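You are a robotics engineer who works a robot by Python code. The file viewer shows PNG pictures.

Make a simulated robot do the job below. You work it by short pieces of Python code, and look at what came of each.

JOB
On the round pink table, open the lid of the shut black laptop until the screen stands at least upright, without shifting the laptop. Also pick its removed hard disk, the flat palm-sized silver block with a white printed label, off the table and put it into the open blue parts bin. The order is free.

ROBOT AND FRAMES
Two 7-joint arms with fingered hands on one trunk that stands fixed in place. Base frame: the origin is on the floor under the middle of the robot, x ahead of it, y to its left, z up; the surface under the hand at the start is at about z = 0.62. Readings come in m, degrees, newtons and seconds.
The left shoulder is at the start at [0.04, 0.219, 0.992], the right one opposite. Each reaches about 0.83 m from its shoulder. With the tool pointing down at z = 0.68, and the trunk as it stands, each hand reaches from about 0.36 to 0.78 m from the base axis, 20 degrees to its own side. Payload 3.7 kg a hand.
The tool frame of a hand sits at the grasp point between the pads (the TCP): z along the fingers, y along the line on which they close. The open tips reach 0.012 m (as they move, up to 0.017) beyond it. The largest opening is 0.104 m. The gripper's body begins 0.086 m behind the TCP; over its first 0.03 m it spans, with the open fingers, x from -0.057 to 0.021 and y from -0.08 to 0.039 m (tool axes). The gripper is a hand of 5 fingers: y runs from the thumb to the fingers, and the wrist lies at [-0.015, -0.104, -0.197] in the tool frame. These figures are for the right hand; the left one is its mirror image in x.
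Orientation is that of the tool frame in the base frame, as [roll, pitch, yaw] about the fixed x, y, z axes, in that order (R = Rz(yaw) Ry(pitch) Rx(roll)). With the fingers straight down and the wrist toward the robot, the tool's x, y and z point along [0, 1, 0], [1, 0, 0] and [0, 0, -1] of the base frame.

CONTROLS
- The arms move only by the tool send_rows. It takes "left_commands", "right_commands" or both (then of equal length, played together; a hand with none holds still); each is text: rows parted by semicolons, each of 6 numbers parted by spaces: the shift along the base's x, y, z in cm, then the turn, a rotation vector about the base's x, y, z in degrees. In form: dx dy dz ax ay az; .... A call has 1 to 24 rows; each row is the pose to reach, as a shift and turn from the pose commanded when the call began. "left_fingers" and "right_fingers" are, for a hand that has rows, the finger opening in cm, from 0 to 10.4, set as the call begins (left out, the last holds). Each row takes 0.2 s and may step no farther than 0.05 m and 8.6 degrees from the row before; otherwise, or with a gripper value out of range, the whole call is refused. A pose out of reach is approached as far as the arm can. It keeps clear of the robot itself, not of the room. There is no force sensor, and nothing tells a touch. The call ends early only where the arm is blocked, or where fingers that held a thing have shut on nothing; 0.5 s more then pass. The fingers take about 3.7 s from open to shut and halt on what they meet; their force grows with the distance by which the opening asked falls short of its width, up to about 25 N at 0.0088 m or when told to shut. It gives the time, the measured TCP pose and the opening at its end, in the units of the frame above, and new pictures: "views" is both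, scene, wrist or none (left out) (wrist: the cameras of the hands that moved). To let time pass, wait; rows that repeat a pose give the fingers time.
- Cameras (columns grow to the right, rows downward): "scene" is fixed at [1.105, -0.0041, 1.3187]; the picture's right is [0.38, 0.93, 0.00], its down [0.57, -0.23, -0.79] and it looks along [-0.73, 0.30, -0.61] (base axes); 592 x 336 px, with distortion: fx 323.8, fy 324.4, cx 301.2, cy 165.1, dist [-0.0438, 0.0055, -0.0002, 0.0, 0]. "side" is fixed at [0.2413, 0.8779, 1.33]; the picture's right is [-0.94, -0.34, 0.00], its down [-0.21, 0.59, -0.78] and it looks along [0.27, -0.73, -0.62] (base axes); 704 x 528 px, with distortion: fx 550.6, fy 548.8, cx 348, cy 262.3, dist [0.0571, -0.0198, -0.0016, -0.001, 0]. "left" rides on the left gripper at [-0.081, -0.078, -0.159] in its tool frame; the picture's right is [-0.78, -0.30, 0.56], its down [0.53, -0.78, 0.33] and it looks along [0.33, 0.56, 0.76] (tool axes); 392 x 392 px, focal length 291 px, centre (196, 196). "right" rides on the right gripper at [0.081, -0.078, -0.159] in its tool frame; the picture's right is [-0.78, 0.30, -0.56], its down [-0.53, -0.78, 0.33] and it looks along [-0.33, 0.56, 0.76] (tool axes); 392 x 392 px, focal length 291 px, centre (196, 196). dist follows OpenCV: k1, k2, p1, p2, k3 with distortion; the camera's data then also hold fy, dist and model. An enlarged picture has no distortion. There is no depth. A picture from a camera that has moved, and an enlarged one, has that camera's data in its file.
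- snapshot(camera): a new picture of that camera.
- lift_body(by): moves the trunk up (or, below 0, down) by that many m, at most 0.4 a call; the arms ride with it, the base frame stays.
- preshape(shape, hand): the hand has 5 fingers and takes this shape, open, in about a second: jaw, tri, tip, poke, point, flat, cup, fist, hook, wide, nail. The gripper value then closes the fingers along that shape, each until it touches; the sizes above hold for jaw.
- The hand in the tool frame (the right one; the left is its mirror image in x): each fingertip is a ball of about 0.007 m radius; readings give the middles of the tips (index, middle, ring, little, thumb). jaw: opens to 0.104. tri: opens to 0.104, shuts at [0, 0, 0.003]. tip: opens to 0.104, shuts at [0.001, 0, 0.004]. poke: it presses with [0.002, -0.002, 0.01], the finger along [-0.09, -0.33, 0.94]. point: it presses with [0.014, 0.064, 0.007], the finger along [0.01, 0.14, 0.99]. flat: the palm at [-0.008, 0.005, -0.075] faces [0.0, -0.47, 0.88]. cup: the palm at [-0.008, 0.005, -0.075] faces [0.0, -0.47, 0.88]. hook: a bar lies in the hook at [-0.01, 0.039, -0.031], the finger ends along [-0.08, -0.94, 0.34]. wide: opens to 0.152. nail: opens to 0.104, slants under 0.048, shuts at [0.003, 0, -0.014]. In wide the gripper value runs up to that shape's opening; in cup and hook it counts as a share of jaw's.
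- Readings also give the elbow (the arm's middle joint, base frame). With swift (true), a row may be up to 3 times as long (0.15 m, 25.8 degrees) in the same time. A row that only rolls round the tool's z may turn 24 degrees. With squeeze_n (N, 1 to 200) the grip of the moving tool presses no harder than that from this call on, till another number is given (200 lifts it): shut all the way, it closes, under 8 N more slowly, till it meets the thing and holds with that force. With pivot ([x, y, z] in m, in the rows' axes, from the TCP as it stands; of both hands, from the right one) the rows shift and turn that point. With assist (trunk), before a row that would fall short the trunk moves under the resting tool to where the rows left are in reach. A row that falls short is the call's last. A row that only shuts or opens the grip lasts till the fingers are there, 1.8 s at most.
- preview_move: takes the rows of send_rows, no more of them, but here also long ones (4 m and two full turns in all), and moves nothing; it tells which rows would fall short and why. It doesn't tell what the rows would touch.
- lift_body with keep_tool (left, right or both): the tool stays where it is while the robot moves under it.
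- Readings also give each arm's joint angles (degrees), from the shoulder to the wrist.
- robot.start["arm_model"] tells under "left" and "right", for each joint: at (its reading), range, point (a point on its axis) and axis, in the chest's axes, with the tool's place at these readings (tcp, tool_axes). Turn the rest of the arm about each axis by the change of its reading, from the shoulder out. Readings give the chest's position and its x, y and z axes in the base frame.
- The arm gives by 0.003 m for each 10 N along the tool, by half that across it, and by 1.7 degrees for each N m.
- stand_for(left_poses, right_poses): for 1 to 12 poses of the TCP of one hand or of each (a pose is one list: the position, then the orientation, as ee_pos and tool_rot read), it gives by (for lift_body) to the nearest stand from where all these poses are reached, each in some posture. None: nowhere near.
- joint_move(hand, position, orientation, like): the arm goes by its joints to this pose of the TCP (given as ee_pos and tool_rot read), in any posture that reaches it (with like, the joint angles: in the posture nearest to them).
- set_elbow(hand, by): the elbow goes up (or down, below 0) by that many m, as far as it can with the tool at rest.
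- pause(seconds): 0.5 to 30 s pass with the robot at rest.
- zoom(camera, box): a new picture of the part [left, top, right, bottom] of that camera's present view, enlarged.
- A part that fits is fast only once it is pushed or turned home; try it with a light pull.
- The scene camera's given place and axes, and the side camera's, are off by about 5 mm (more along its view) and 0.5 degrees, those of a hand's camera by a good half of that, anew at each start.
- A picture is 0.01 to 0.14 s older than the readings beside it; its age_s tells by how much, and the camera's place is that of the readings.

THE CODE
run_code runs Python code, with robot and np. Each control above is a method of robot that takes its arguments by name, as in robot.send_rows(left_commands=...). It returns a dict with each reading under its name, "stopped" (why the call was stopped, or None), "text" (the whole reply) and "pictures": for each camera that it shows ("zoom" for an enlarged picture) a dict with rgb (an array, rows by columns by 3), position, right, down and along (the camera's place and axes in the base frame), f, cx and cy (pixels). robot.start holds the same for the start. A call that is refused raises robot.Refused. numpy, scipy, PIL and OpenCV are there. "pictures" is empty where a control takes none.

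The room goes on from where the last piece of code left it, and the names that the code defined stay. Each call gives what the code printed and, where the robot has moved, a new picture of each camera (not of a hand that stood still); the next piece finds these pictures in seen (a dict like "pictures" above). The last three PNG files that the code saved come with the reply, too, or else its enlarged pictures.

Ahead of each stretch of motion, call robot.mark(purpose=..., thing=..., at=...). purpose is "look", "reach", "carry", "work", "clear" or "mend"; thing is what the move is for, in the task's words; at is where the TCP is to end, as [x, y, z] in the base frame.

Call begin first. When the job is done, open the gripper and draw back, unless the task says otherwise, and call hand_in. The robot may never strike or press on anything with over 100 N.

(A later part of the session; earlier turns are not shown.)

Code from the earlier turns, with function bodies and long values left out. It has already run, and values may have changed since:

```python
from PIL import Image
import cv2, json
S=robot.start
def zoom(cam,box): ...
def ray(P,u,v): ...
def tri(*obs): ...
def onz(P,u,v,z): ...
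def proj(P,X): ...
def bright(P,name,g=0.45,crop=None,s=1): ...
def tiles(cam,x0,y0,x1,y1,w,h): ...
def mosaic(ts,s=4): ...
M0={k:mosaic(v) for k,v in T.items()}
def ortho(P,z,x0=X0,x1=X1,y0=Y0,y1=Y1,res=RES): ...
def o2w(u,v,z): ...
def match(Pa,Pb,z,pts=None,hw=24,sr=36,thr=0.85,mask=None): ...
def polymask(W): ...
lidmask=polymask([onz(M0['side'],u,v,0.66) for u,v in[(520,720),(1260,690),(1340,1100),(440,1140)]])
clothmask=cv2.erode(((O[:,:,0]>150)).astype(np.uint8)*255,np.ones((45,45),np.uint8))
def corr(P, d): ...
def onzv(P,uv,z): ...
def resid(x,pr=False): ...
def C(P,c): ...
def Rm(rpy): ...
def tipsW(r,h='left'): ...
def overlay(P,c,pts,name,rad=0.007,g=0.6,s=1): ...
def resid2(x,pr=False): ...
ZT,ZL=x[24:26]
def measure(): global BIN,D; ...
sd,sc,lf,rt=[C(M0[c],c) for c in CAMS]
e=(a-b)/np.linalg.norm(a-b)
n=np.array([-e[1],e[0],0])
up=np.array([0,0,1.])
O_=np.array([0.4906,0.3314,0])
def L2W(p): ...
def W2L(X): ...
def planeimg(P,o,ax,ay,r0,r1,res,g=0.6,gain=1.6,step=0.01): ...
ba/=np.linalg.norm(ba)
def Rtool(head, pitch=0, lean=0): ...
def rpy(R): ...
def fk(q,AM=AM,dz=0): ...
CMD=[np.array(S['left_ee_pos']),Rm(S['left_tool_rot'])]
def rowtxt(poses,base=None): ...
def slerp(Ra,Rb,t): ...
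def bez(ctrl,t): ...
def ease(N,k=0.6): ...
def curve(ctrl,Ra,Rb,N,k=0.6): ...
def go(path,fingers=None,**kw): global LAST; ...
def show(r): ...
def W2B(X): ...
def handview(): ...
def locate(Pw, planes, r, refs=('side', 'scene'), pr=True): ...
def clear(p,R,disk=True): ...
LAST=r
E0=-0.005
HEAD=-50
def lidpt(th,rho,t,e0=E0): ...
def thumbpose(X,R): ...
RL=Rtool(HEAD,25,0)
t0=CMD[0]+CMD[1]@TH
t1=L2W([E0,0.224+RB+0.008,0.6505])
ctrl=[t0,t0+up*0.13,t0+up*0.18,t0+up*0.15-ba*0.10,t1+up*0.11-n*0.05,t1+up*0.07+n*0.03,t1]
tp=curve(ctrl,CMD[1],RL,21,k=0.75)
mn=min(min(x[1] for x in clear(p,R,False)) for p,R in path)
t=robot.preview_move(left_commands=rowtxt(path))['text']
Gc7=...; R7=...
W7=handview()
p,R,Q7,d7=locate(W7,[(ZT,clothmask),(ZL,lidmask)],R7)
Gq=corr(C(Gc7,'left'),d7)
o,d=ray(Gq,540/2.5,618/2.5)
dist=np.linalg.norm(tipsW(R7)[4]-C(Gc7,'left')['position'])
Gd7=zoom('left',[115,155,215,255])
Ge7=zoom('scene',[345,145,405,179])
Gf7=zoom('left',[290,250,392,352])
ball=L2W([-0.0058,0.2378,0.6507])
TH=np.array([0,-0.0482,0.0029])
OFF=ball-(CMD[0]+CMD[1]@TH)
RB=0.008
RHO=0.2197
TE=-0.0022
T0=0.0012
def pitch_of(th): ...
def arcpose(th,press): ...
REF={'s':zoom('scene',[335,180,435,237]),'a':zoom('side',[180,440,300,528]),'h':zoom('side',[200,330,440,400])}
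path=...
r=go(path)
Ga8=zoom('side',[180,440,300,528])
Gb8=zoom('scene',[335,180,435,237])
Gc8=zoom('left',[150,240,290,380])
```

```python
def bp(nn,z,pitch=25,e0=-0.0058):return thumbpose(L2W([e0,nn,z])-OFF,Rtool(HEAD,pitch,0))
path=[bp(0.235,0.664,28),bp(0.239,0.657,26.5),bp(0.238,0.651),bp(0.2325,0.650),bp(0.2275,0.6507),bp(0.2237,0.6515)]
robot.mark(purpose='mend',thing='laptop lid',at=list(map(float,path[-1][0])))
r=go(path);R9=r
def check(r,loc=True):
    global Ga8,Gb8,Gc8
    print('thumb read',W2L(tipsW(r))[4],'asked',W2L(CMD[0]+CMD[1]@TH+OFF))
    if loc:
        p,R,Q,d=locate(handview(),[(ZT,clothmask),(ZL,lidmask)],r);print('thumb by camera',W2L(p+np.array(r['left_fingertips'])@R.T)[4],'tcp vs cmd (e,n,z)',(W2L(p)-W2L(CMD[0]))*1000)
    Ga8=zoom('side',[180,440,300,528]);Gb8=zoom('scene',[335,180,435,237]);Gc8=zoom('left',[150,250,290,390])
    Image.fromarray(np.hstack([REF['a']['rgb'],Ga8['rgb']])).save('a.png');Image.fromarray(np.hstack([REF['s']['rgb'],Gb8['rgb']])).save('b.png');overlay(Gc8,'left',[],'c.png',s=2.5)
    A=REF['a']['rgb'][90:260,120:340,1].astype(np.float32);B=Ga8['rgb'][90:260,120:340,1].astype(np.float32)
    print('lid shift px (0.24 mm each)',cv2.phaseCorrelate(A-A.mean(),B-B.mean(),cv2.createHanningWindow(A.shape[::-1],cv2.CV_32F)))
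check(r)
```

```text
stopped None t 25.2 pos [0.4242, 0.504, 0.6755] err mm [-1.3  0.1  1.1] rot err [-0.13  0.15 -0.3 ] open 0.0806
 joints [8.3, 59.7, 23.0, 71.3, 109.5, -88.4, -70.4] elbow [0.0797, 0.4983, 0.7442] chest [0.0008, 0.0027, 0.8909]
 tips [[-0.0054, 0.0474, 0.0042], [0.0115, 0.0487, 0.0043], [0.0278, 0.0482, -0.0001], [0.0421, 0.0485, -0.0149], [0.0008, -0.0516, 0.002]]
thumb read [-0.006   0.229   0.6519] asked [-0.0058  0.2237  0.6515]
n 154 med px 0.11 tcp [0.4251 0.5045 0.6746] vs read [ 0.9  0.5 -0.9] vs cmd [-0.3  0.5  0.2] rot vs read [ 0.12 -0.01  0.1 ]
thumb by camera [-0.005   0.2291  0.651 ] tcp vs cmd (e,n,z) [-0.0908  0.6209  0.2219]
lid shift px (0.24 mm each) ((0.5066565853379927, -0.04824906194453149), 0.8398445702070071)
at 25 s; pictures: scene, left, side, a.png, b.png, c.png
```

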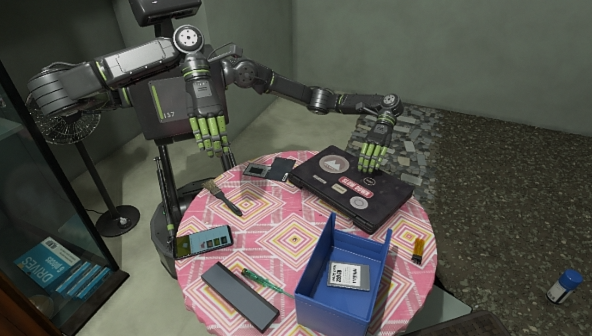

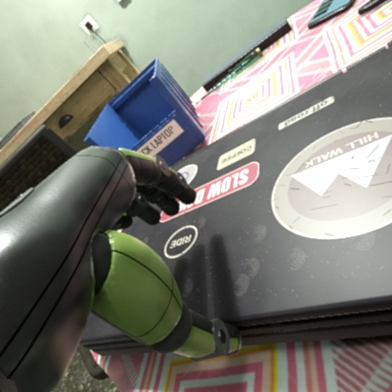

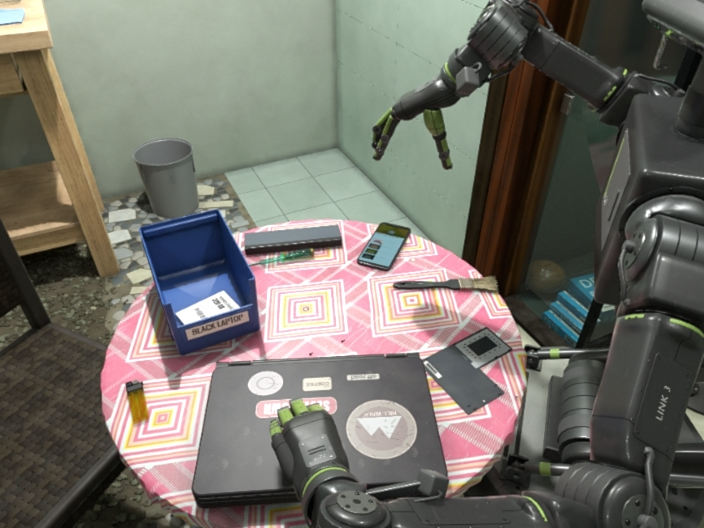

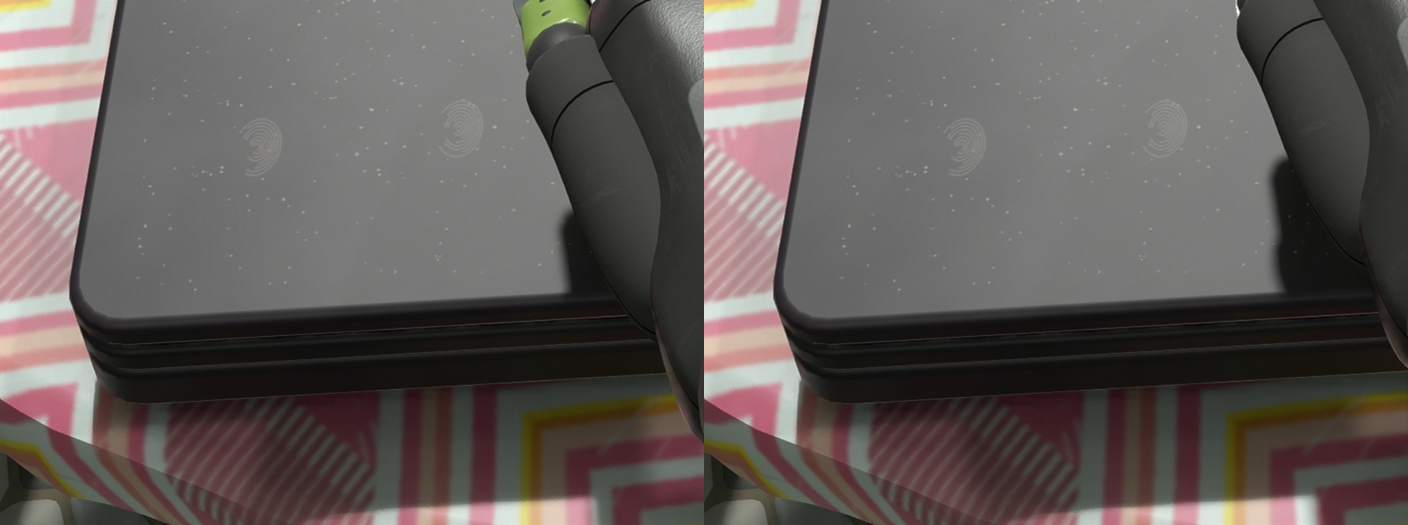

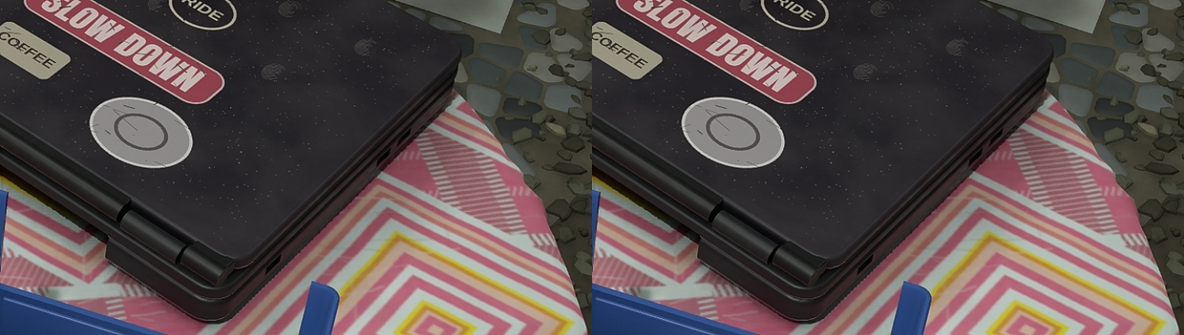

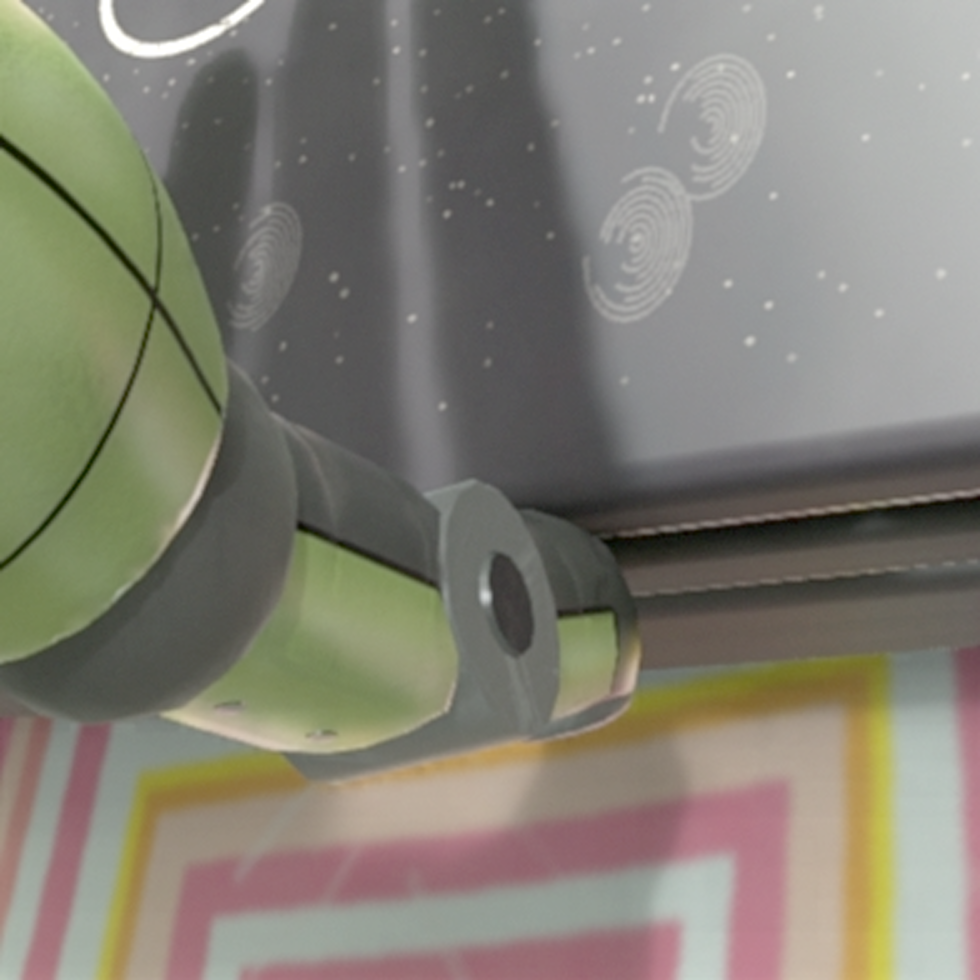

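```python
robot.mark(purpose='work',thing='laptop lid',at=list(map(float,arcpose(106,0.004)[0])))
path=[arcpose(0.8,0.009),arcpose(1.4,0.0095),arcpose(2.1,0.0098),arcpose(2.8,0.0098)]
r=go(path);R10=r;check(r,False)
```

```text
stopped None t 26.5 pos [0.4239, 0.5014, 0.6849] err mm [-1.6 -1.6  0.5] rot err [ 0.2   0.29 -0.4 ] open 0.08
 joints [8.3, 59.2, 24.5, 71.2, 110.9, -89.0, -70.4] elbow [0.0809, 0.4973, 0.7422] chest [0.0007, 0.0025, 0.891]
 tips [[-0.0054, 0.0474, 0.0042], [0.0115, 0.0487, 0.0043], [0.0278, 0.0482, -0.0001], [0.0421, 0.0485, -0.0149], [-0.0001, -0.0459, 0.0035]]
thumb read [-0.0061  0.22    0.6607] asked [-0.0058  0.2217  0.6596]
lid shift px (0.24 mm each) ((7.456340089769029, -29.521269480841994), 0.7441171112060547)
at 26 s; pictures: scene, left, side, a.png, b.png, c.png
```

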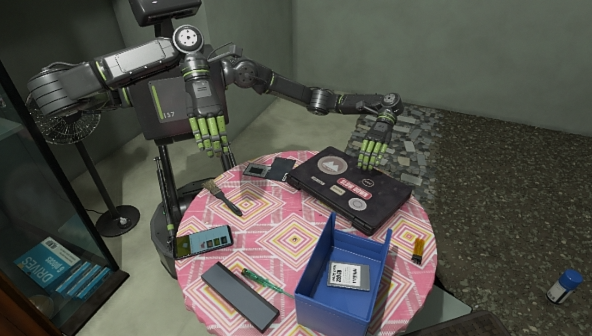

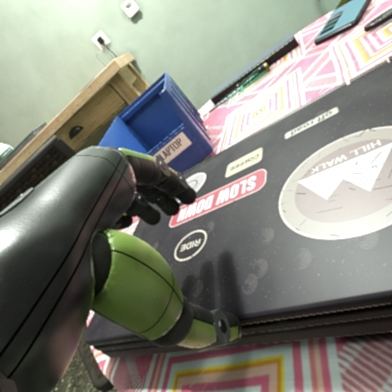

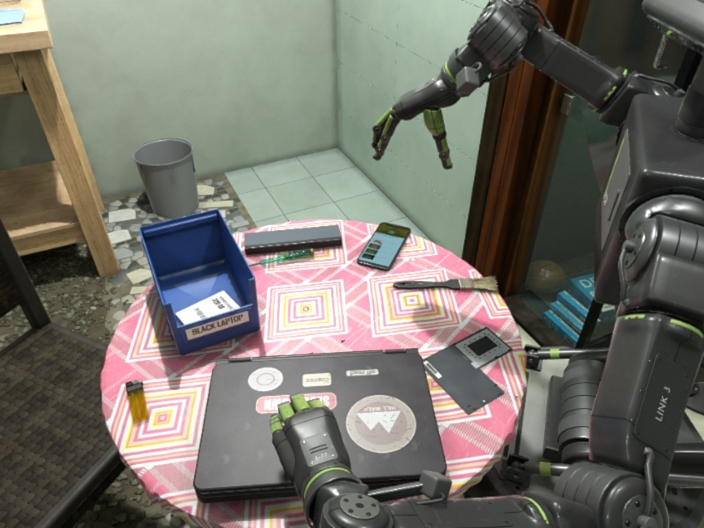

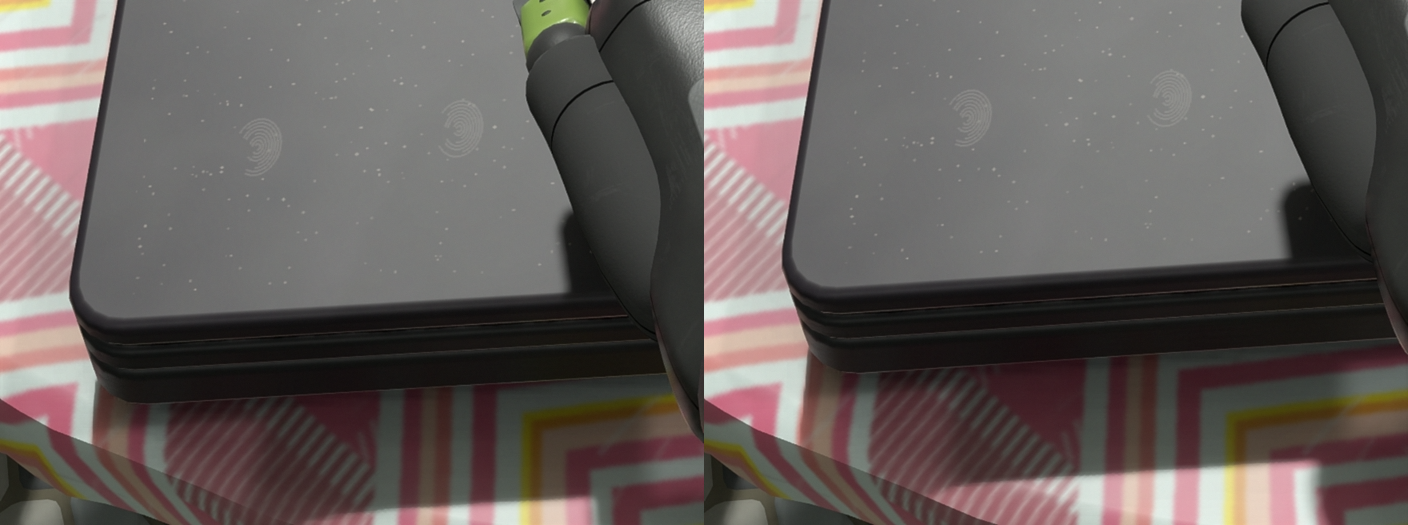

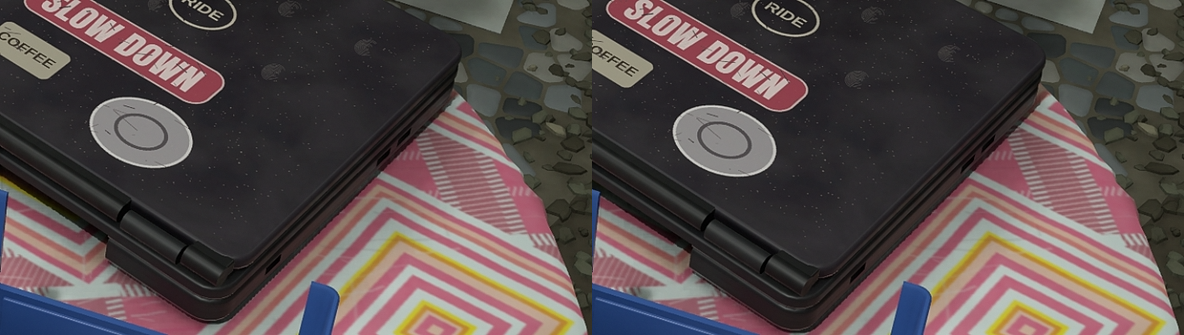

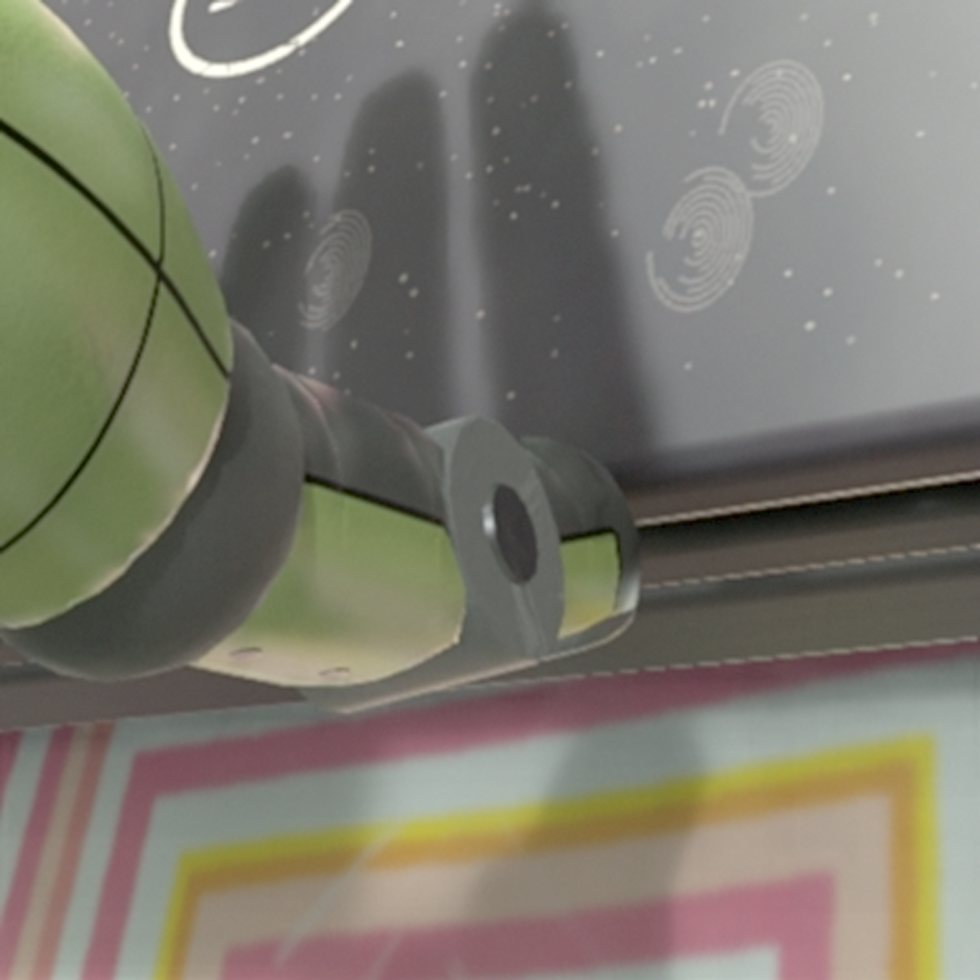

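```python
def rigid2(A,B):
    ca,cb=A.mean(0),B.mean(0);H=(A-ca).T@(B-cb);ang=np.arctan2(H[0,1]-H[1,0],H[0,0]+H[1,1])
    R2=np.array([[np.cos(ang),-np.sin(ang)],[np.sin(ang),np.cos(ang)]]);return ang,cb-R2@ca,R2
def lapshift():
    out={}
    for c,box,wh in(('side',(180,335,460,515),(176,132)),('scene',(280,140,420,240),(118,67))):
        Mn=C(mosaic(tiles(c,*box,*wh)),c);ref=C(M0[c],c)
        pts,o=match(ref,Mn,ZL,None,mask=lidmask,thr=0.85,sr=44)
        A=W2L(onzv(ref,np.array([v[0] for v in o.values()]),ZL))[:,:2];B=W2L(onzv(Mn,np.array([v[1] for v in o.values()]),ZL))[:,:2]
        ang,t,R2=rigid2(A,B);k=np.linalg.norm(A@R2.T+t-B,axis=1)<0.0008;ang,t,R2=rigid2(A[k],B[k])
        print(c,k.sum(),'turn',np.degrees(ang).round(2),'shift of middle mm',(R2@[0,0.112]+t-[0,0.112])*1000);out[c]=(ang,t,R2)
    return out
LS=lapshift()
W10=handview()
p,R,Q,d=locate(W10,[(ZT,clothmask)],R10);print('thumb',W2L(p+np.array(R10['left_fingertips'])@R.T)[4],(W2L(p)-W2L(CMD[0]))*1000)
print(R10['text'])
Gf=zoom('left',[290,275,392,377]);bright(Gf,'a.png',0.7,None,2.5)
Gf2=zoom('left',[70,295,170,395]);bright(Gf2,'b.png',0.7,None,2.5)
Gf3=zoom('scene',[280,160,380,217]);bright(Gf3,'c.png',0.7,None,2)
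```

```text
side 30 turn 0.42 shift of middle mm [ 0.0026 -8.4036]
scene 43 turn 0.43 shift of middle mm [ 0.0186 -8.3025]
n 96 med px 0.13 tcp [0.4247 0.502  0.6837] vs read [ 0.8  0.6 -1.2] vs cmd [-0.8 -1.  -0.8] rot vs read [-0.02 -0.04  0.15]
thumb [-0.0052  0.2202  0.6594] [-1.0852 -0.5926 -0.7881]
clock: 26.5
left_ee_pos: [0.4239, 0.5014, 0.6849]
left_tool_rot: [152.6, 0.1, 39.6]
left_opening: 0.08
left_shape: jaw
left_fingertips: [[-0.0054, 0.0474, 0.0042], [0.0115, 0.0487, 0.0043], [0.0278, 0.0482, -0.0001], [0.0421, 0.0485, -0.0149], [-0.0001, -0.0459, 0.0035]]
left_joint angles: [8.3, 59.2, 24.5, 71.2, 110.9, -89.0, -70.4]
left_elbow: [0.0809, 0.4973, 0.7422]
right_ee_pos: [0.4212, 0.0608, 0.8907]
right_tool_rot: [-179.9, 0.1, 90.0]
right_opening: 0.1037
right_shape: jaw
right_fingertips: [[0.0065, 0.0575, 0.0034], [-0.0113, 0.0584, 0.0036], [-0.0285, 0.0597, -0.0004], [-0.0428, 0.0578, -0.019], [0.0003, -0.0589, 0.0028]]
right_joint angles: [114.2, 7.6, -77.8, 98.2, -101.3, 101.9, -91.9]
right_elbow: [0.3274, -0.2446, 1.0235]
left joints allow a turn about the tool's z of: [50.0, -140.0]
trunk travel left (down, up): [-0.129, 0.343]
chest position: [0.0007, 0.0025, 0.891]
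chest axes: [[1.0, -0.0001, -0.0002], [0.0001, 1.0, -0.0029], [0.0002, 0.0029, 1.0]]
Traceback (most recent call last):
  File "code31", line 19, in <module>
    Gf2=zoom('left',[70,295,170,395]);bright(Gf2,'b.png',0.7,None,2.5)
  File "code2", line 4, in zoom
    return robot.zoom(camera=cam,box=box)['pictures']['zoom']
           ~~~~~~~~~~^^^^^^^^^^^^^^^^^^^^
Refused: 395 is not a number from 0 to 392
at 26 s; pictures: a.png
```

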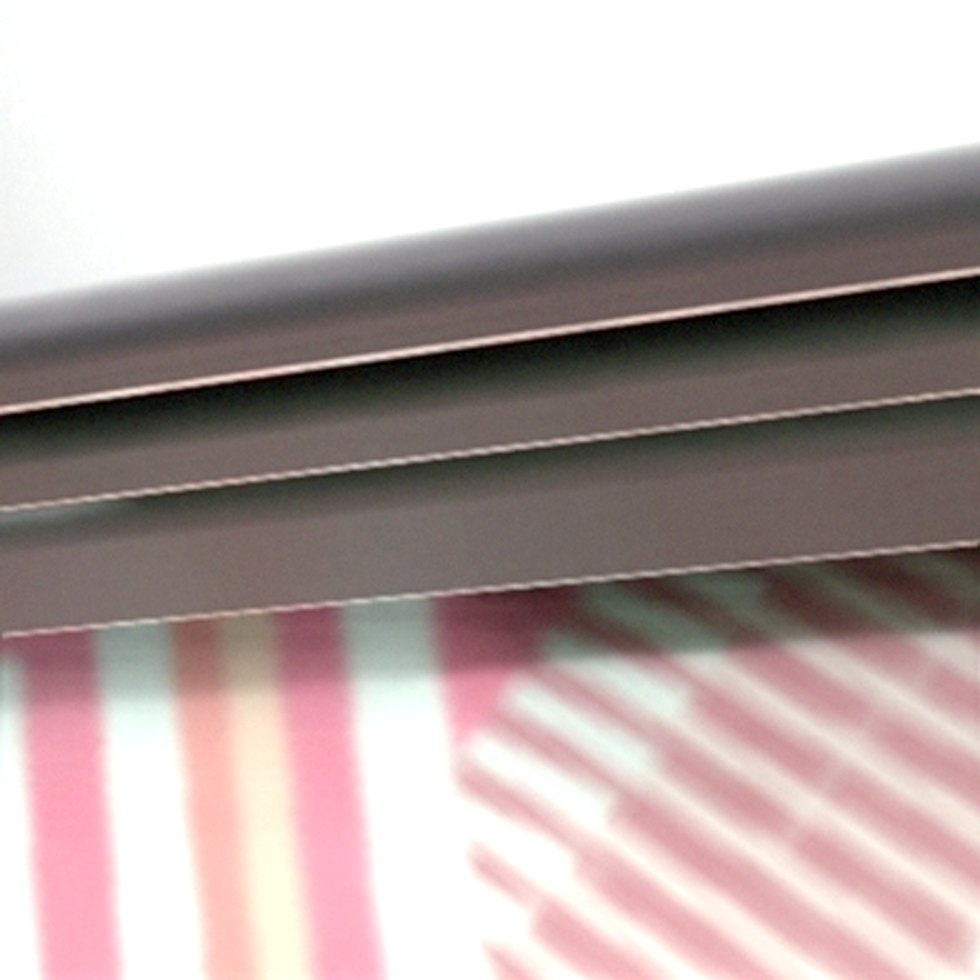

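```python
Gf3=zoom('scene',[280,168,380,225]);bright(Gf3,'a.png',0.7,None,2)
Image.fromarray(planeimg(C(Gf3,'scene'),O_-n*0.011,e,up,(-0.13,0.07),(0.61,0.67),0.00016,step=0.01,gain=2.5)).save('b.png')
print('screws',[W2L(tri((sd,*a),(sc,*b))[0]) for a,b in[((985,584),(685,370)),((857,635),(783,395))]])
CR=[np.array(S['right_ee_pos'])-up*0.10,Rm(S['right_tool_rot'])];print(CR[0],R10['right_ee_pos'])
CR[0]=(CR[0]+np.array(R10['right_ee_pos']))/2
IX=np.array([0.006,0.007,0.004]);RBR=Rtool(80,36,0)
def ip(nn,z=0.6425,e0=-0.008,R=RBR):return (L2W([e0,nn,z])-R@IX,R)
pe=ip(-0.034,0.644)[0]
rpath=curve([CR[0],CR[0]+[0.03,0.08,-0.08],pe-n*0.04+up*0.05,pe],CR[1],RBR,19)
print(pe,np.linalg.norm(pe+RBR@[-0.015,-0.104,-0.197]-[0.04,-0.219,0.891]))
print(robot.preview_move(right_commands=rowtxt(rpath+[ip(-0.005)],CR))['text'])
```

```text
screws [array([-0.0423, -0.0657,  0.6198]), array([ 0.0141, -0.0394,  0.6199])]
[0.4207 0.0619 0.8908] [0.4212, 0.0608, 0.8907]
[0.5011 0.288  0.6431] 0.558179958655044
every row is in reach
right fingertips at the last pose, as now bent (base frame): [[0.492, 0.364, 0.674], [0.509, 0.362, 0.674], [0.525, 0.357, 0.677], [0.538, 0.342, 0.692], [0.482, 0.269, 0.606]]
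at 26 s; pictures: scene, side, a.png, b.png
```

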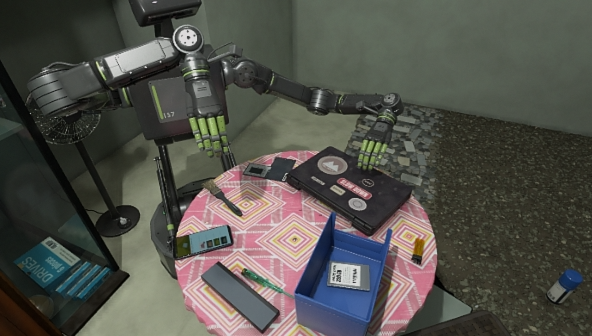

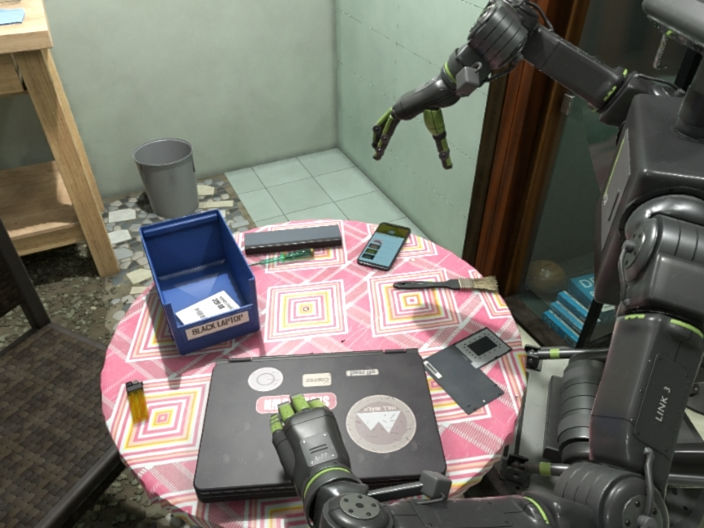

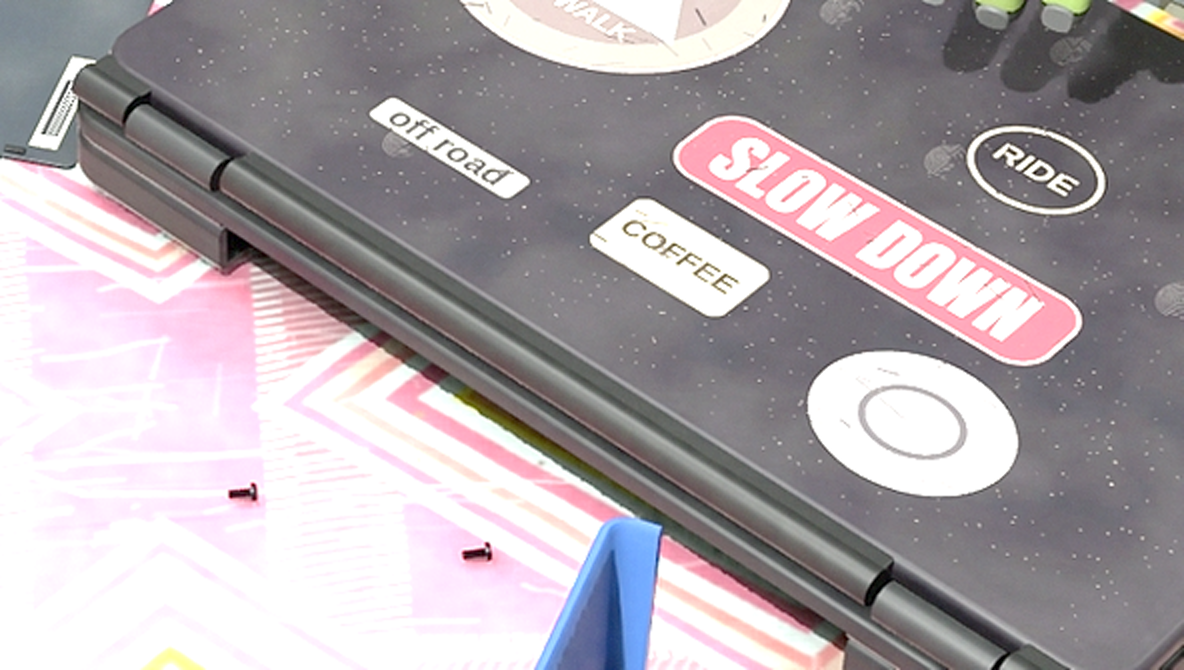

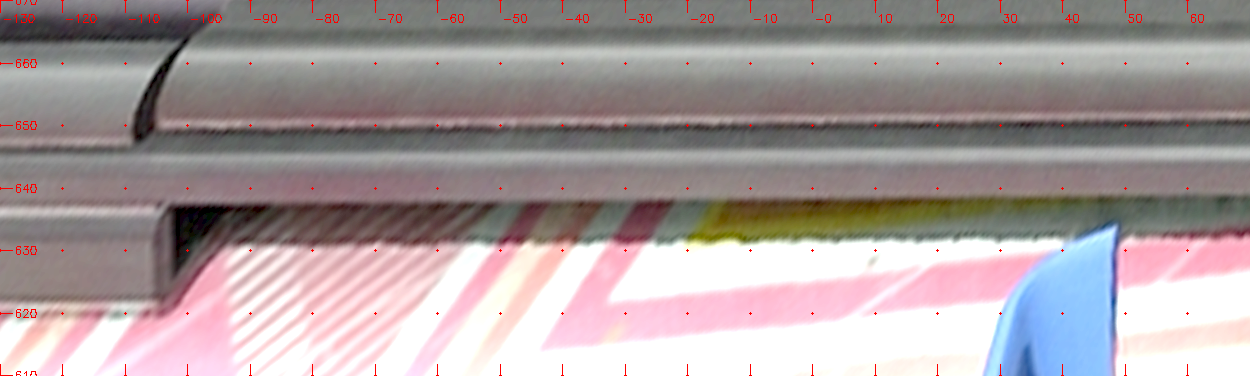

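```python
def go2(lp=None,rp=None,**kw):
    global LAST
    if lp is not None:kw['left_commands']=rowtxt(lp)
    if rp is not None:kw['right_commands']=rowtxt(rp,CR)
    r=robot.send_rows(**kw);LAST=r
    if r['stopped'] is None:
        if lp is not None:CMD[0],CMD[1]=lp[-1][0].copy(),lp[-1][1].copy()
        if rp is not None:CR[0],CR[1]=rp[-1][0].copy(),rp[-1][1].copy()
    show(r)
    print('right',r['right_ee_pos'],'err enz',((W2L(r['right_ee_pos'])-W2L(CR[0]))*1000).round(1),r['right_opening'],r['right_joint angles'],r['right_elbow'],'\n tips',r['right_fingertips'])
    return r
pe=ip(-0.038,0.650)[0]
rpath=curve([CR[0],CR[0]+[0.03,0.08,-0.07],pe-n*0.035+up*0.06,pe],CR[1],RBR,21,k=0.7)
lpath=[bp(0.226,0.6595,27.5),bp(0.231,0.658,27),bp(0.2355,0.655,26),bp(0.2385,0.650,25.3),bp(0.239,0.6462)];lpath+=lpath[-1:]*16
t=robot.preview_move(left_commands=rowtxt(lpath),right_commands=rowtxt(rpath,CR))['text'];print(t)
if 'short' not in t:
    robot.mark(purpose='mend',thing='laptop',at=list(map(float,ip(-0.011)[0])))
    r=go2(lpath,rpath,right_fingers=0,squeeze_n=25);R11=r
    print(W2L(tipsW(r,'right')))
    Ga=zoom('side',[255,295,375,385]);overlay(Ga,'side',tipsW(r,'right'),'a.png',s=2)
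    Gb=zoom('scene',[262,182,362,239]);overlay(Gb,'scene',tipsW(r,'right'),'b.png',s=2)
    Gc=zoom('right',[90,170,270,350]);overlay(Gc,'right',tipsW(r,'right'),'c.png',s=2.5)
```

```text
every row is in reach
left fingertips at the last pose, as now bent (base frame): [[0.443, 0.479, 0.686], [0.457, 0.489, 0.687], [0.469, 0.502, 0.69], [0.476, 0.515, 0.704], [0.393, 0.547, 0.648]]
right fingertips at the last pose, as now bent (base frame): [[0.505, 0.334, 0.682], [0.522, 0.332, 0.682], [0.538, 0.327, 0.685], [0.551, 0.312, 0.699], [0.494, 0.239, 0.614]]
stopped None t 31.7 pos [0.4193, 0.5165, 0.6703] err mm [-0.2 -1.5  1.2] rot err [ 0.02  0.28 -0.  ] open 0.0796
 joints [8.3, 60.2, 23.5, 68.5, 109.8, -89.8, -72.5] elbow [0.0807, 0.4978, 0.7436] chest [0.0018, 0.0019, 0.8881]
 tips [[-0.0054, 0.0474, 0.0042], [0.0115, 0.0487, 0.0043], [0.0278, 0.0482, -0.0001], [0.0421, 0.0485, -0.0149], [0.0005, -0.0484, 0.0031]]
right [0.5038, 0.285, 0.6497] err enz [1.3 0.1 0.6] 0.0 [89.7, -10.6, -123.0, 57.3, -130.1, -18.9, -127.1] [0.348, -0.1436, 0.8771] 
 tips [[0.0066, 0.0009, 0.0038], [-0.0107, 0.0016, 0.0038], [-0.0271, 0.0037, -0.0002], [-0.0417, 0.0058, -0.0117], [-0.0018, -0.0089, 0.0028]]
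[[-0.0099 -0.0418  0.6472]
 [ 0.0049 -0.0507  0.6476]
 [ 0.0183 -0.0602  0.652 ]
 [ 0.0277 -0.0725  0.6625]
 [-0.0075 -0.0535  0.6422]]
at 32 s; pictures: scene, right, left, side, a.png, b.png, c.png
```

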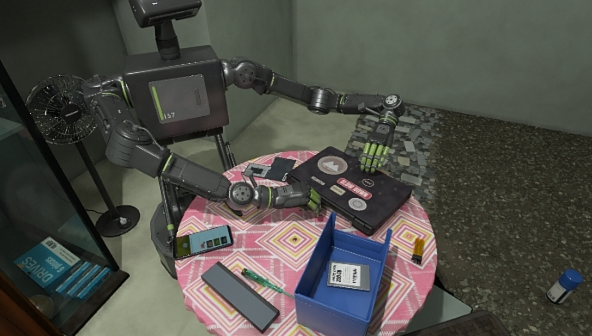

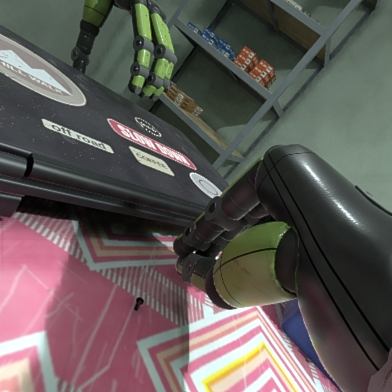

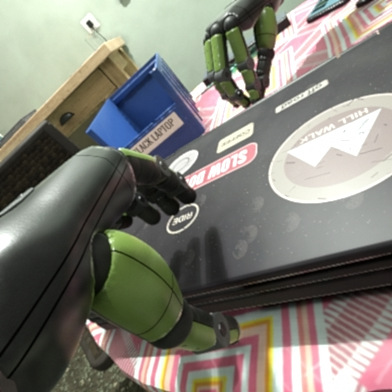

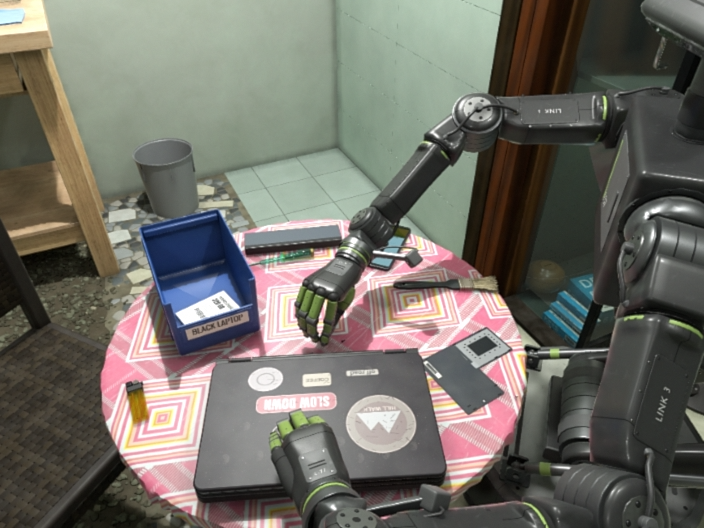

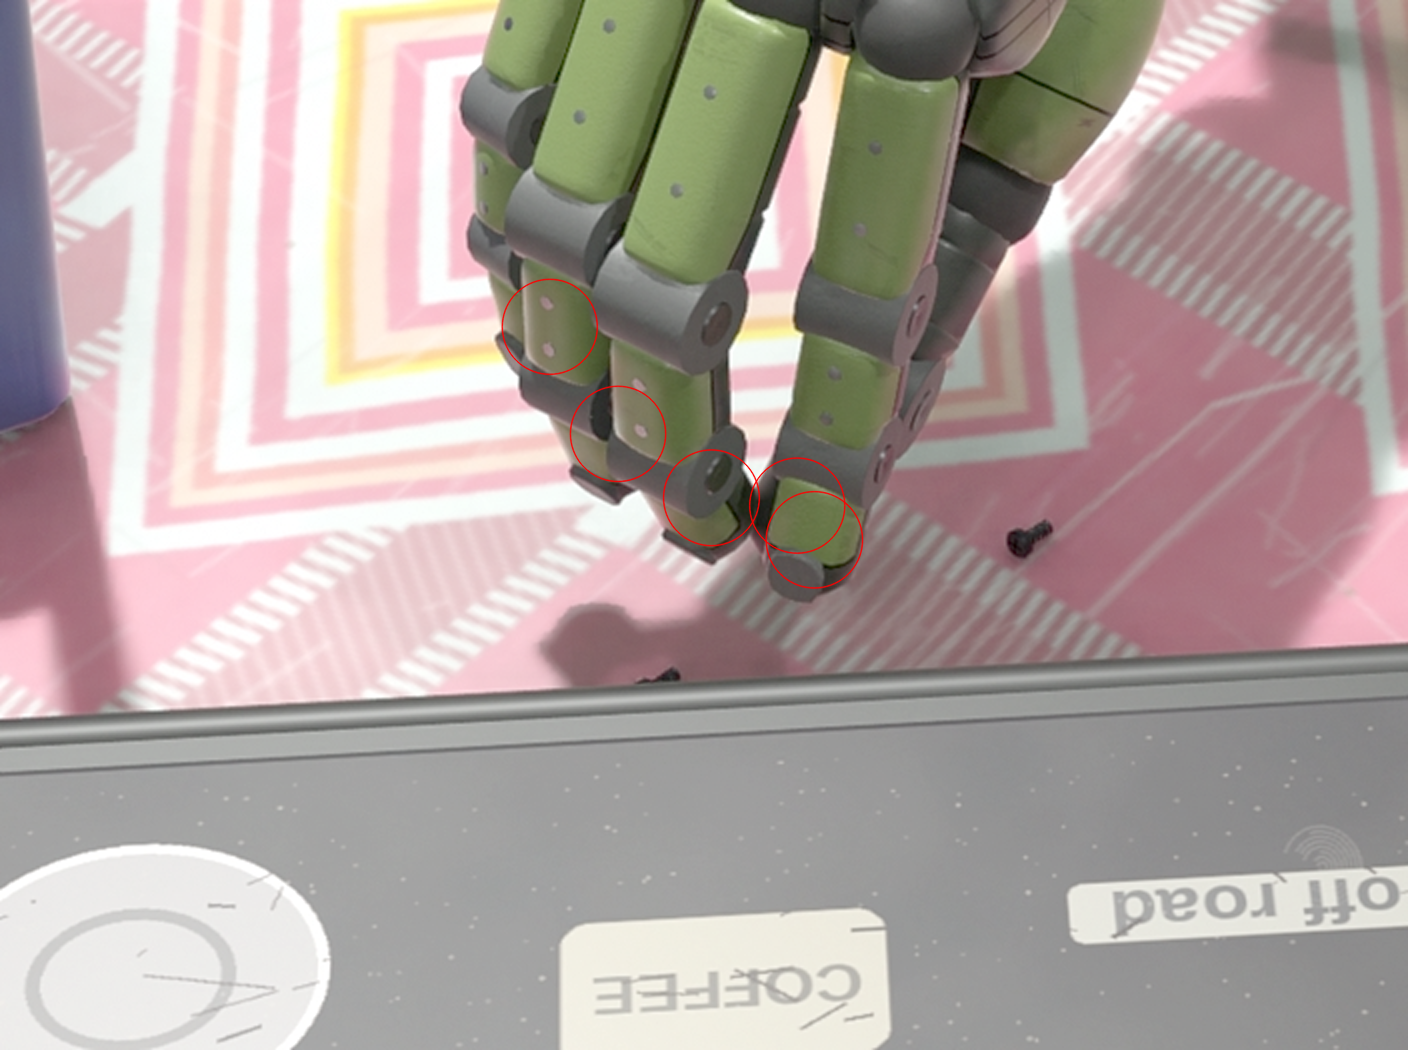

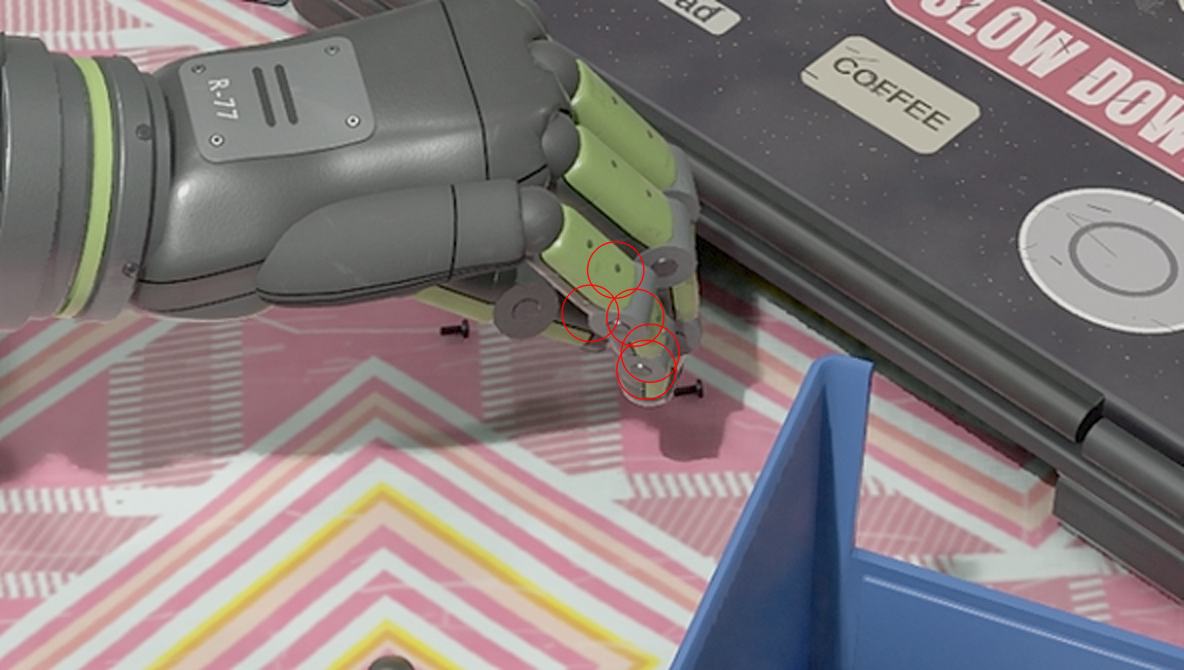

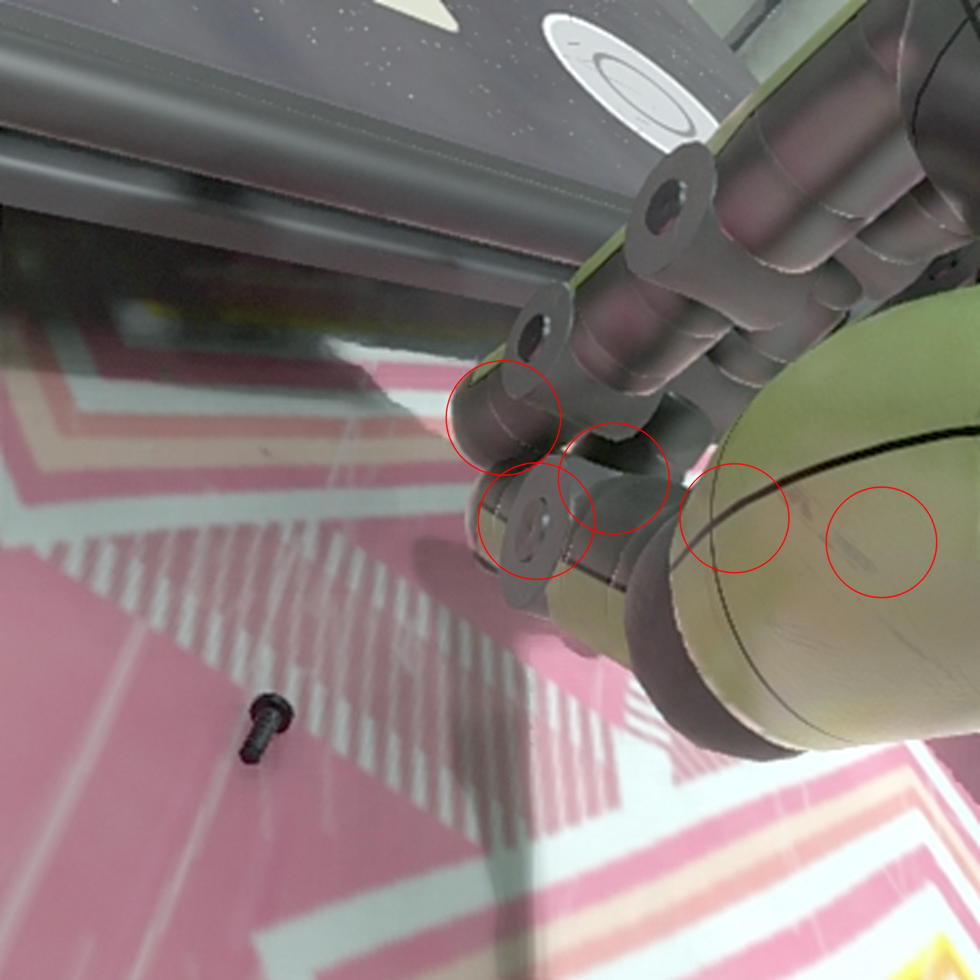

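```python
X,er=tri((C(Ga,'side'),815/2,547/2),(C(Gc,'right'),508/2.5,418/2.5));print('index',W2L(X),er)
W11=handview();p,R,Q,d11=locate(W11,[(ZT,clothmask)],R11);print('thumb',W2L(p+np.array(R11['left_fingertips'])@R.T)[4],(W2L(p)-W2L(CMD[0]))*1000)
Gd=zoom('left',[190,20,290,120]);overlay(Gd,'left',tipsW(R11,'right'),'a.png',s=2.5)
Ge=zoom('right',[55,0,185,130]);overlay(Ge,'right',tipsW(R11),'b.png',s=2.5)
Gg=zoom('left',[150,250,290,390]);overlay(Gg,'left',tipsW(R11),'c.png',rad=0.008,s=2.5)
```

```text
index [-0.0095 -0.0414  0.6469] [0.0007, 0.0007]
n 49 med px 0.15 tcp [0.4192 0.5169 0.6694] vs read [-0.1  0.4 -0.9] vs cmd [-0.3 -1.1  0.3] rot vs read [ 0.07 -0.07  0.13]
thumb [-0.0051  0.2396  0.6462] [-0.6786 -0.9036  0.2883]
at 32 s; pictures: a.png, b.png, c.png
```

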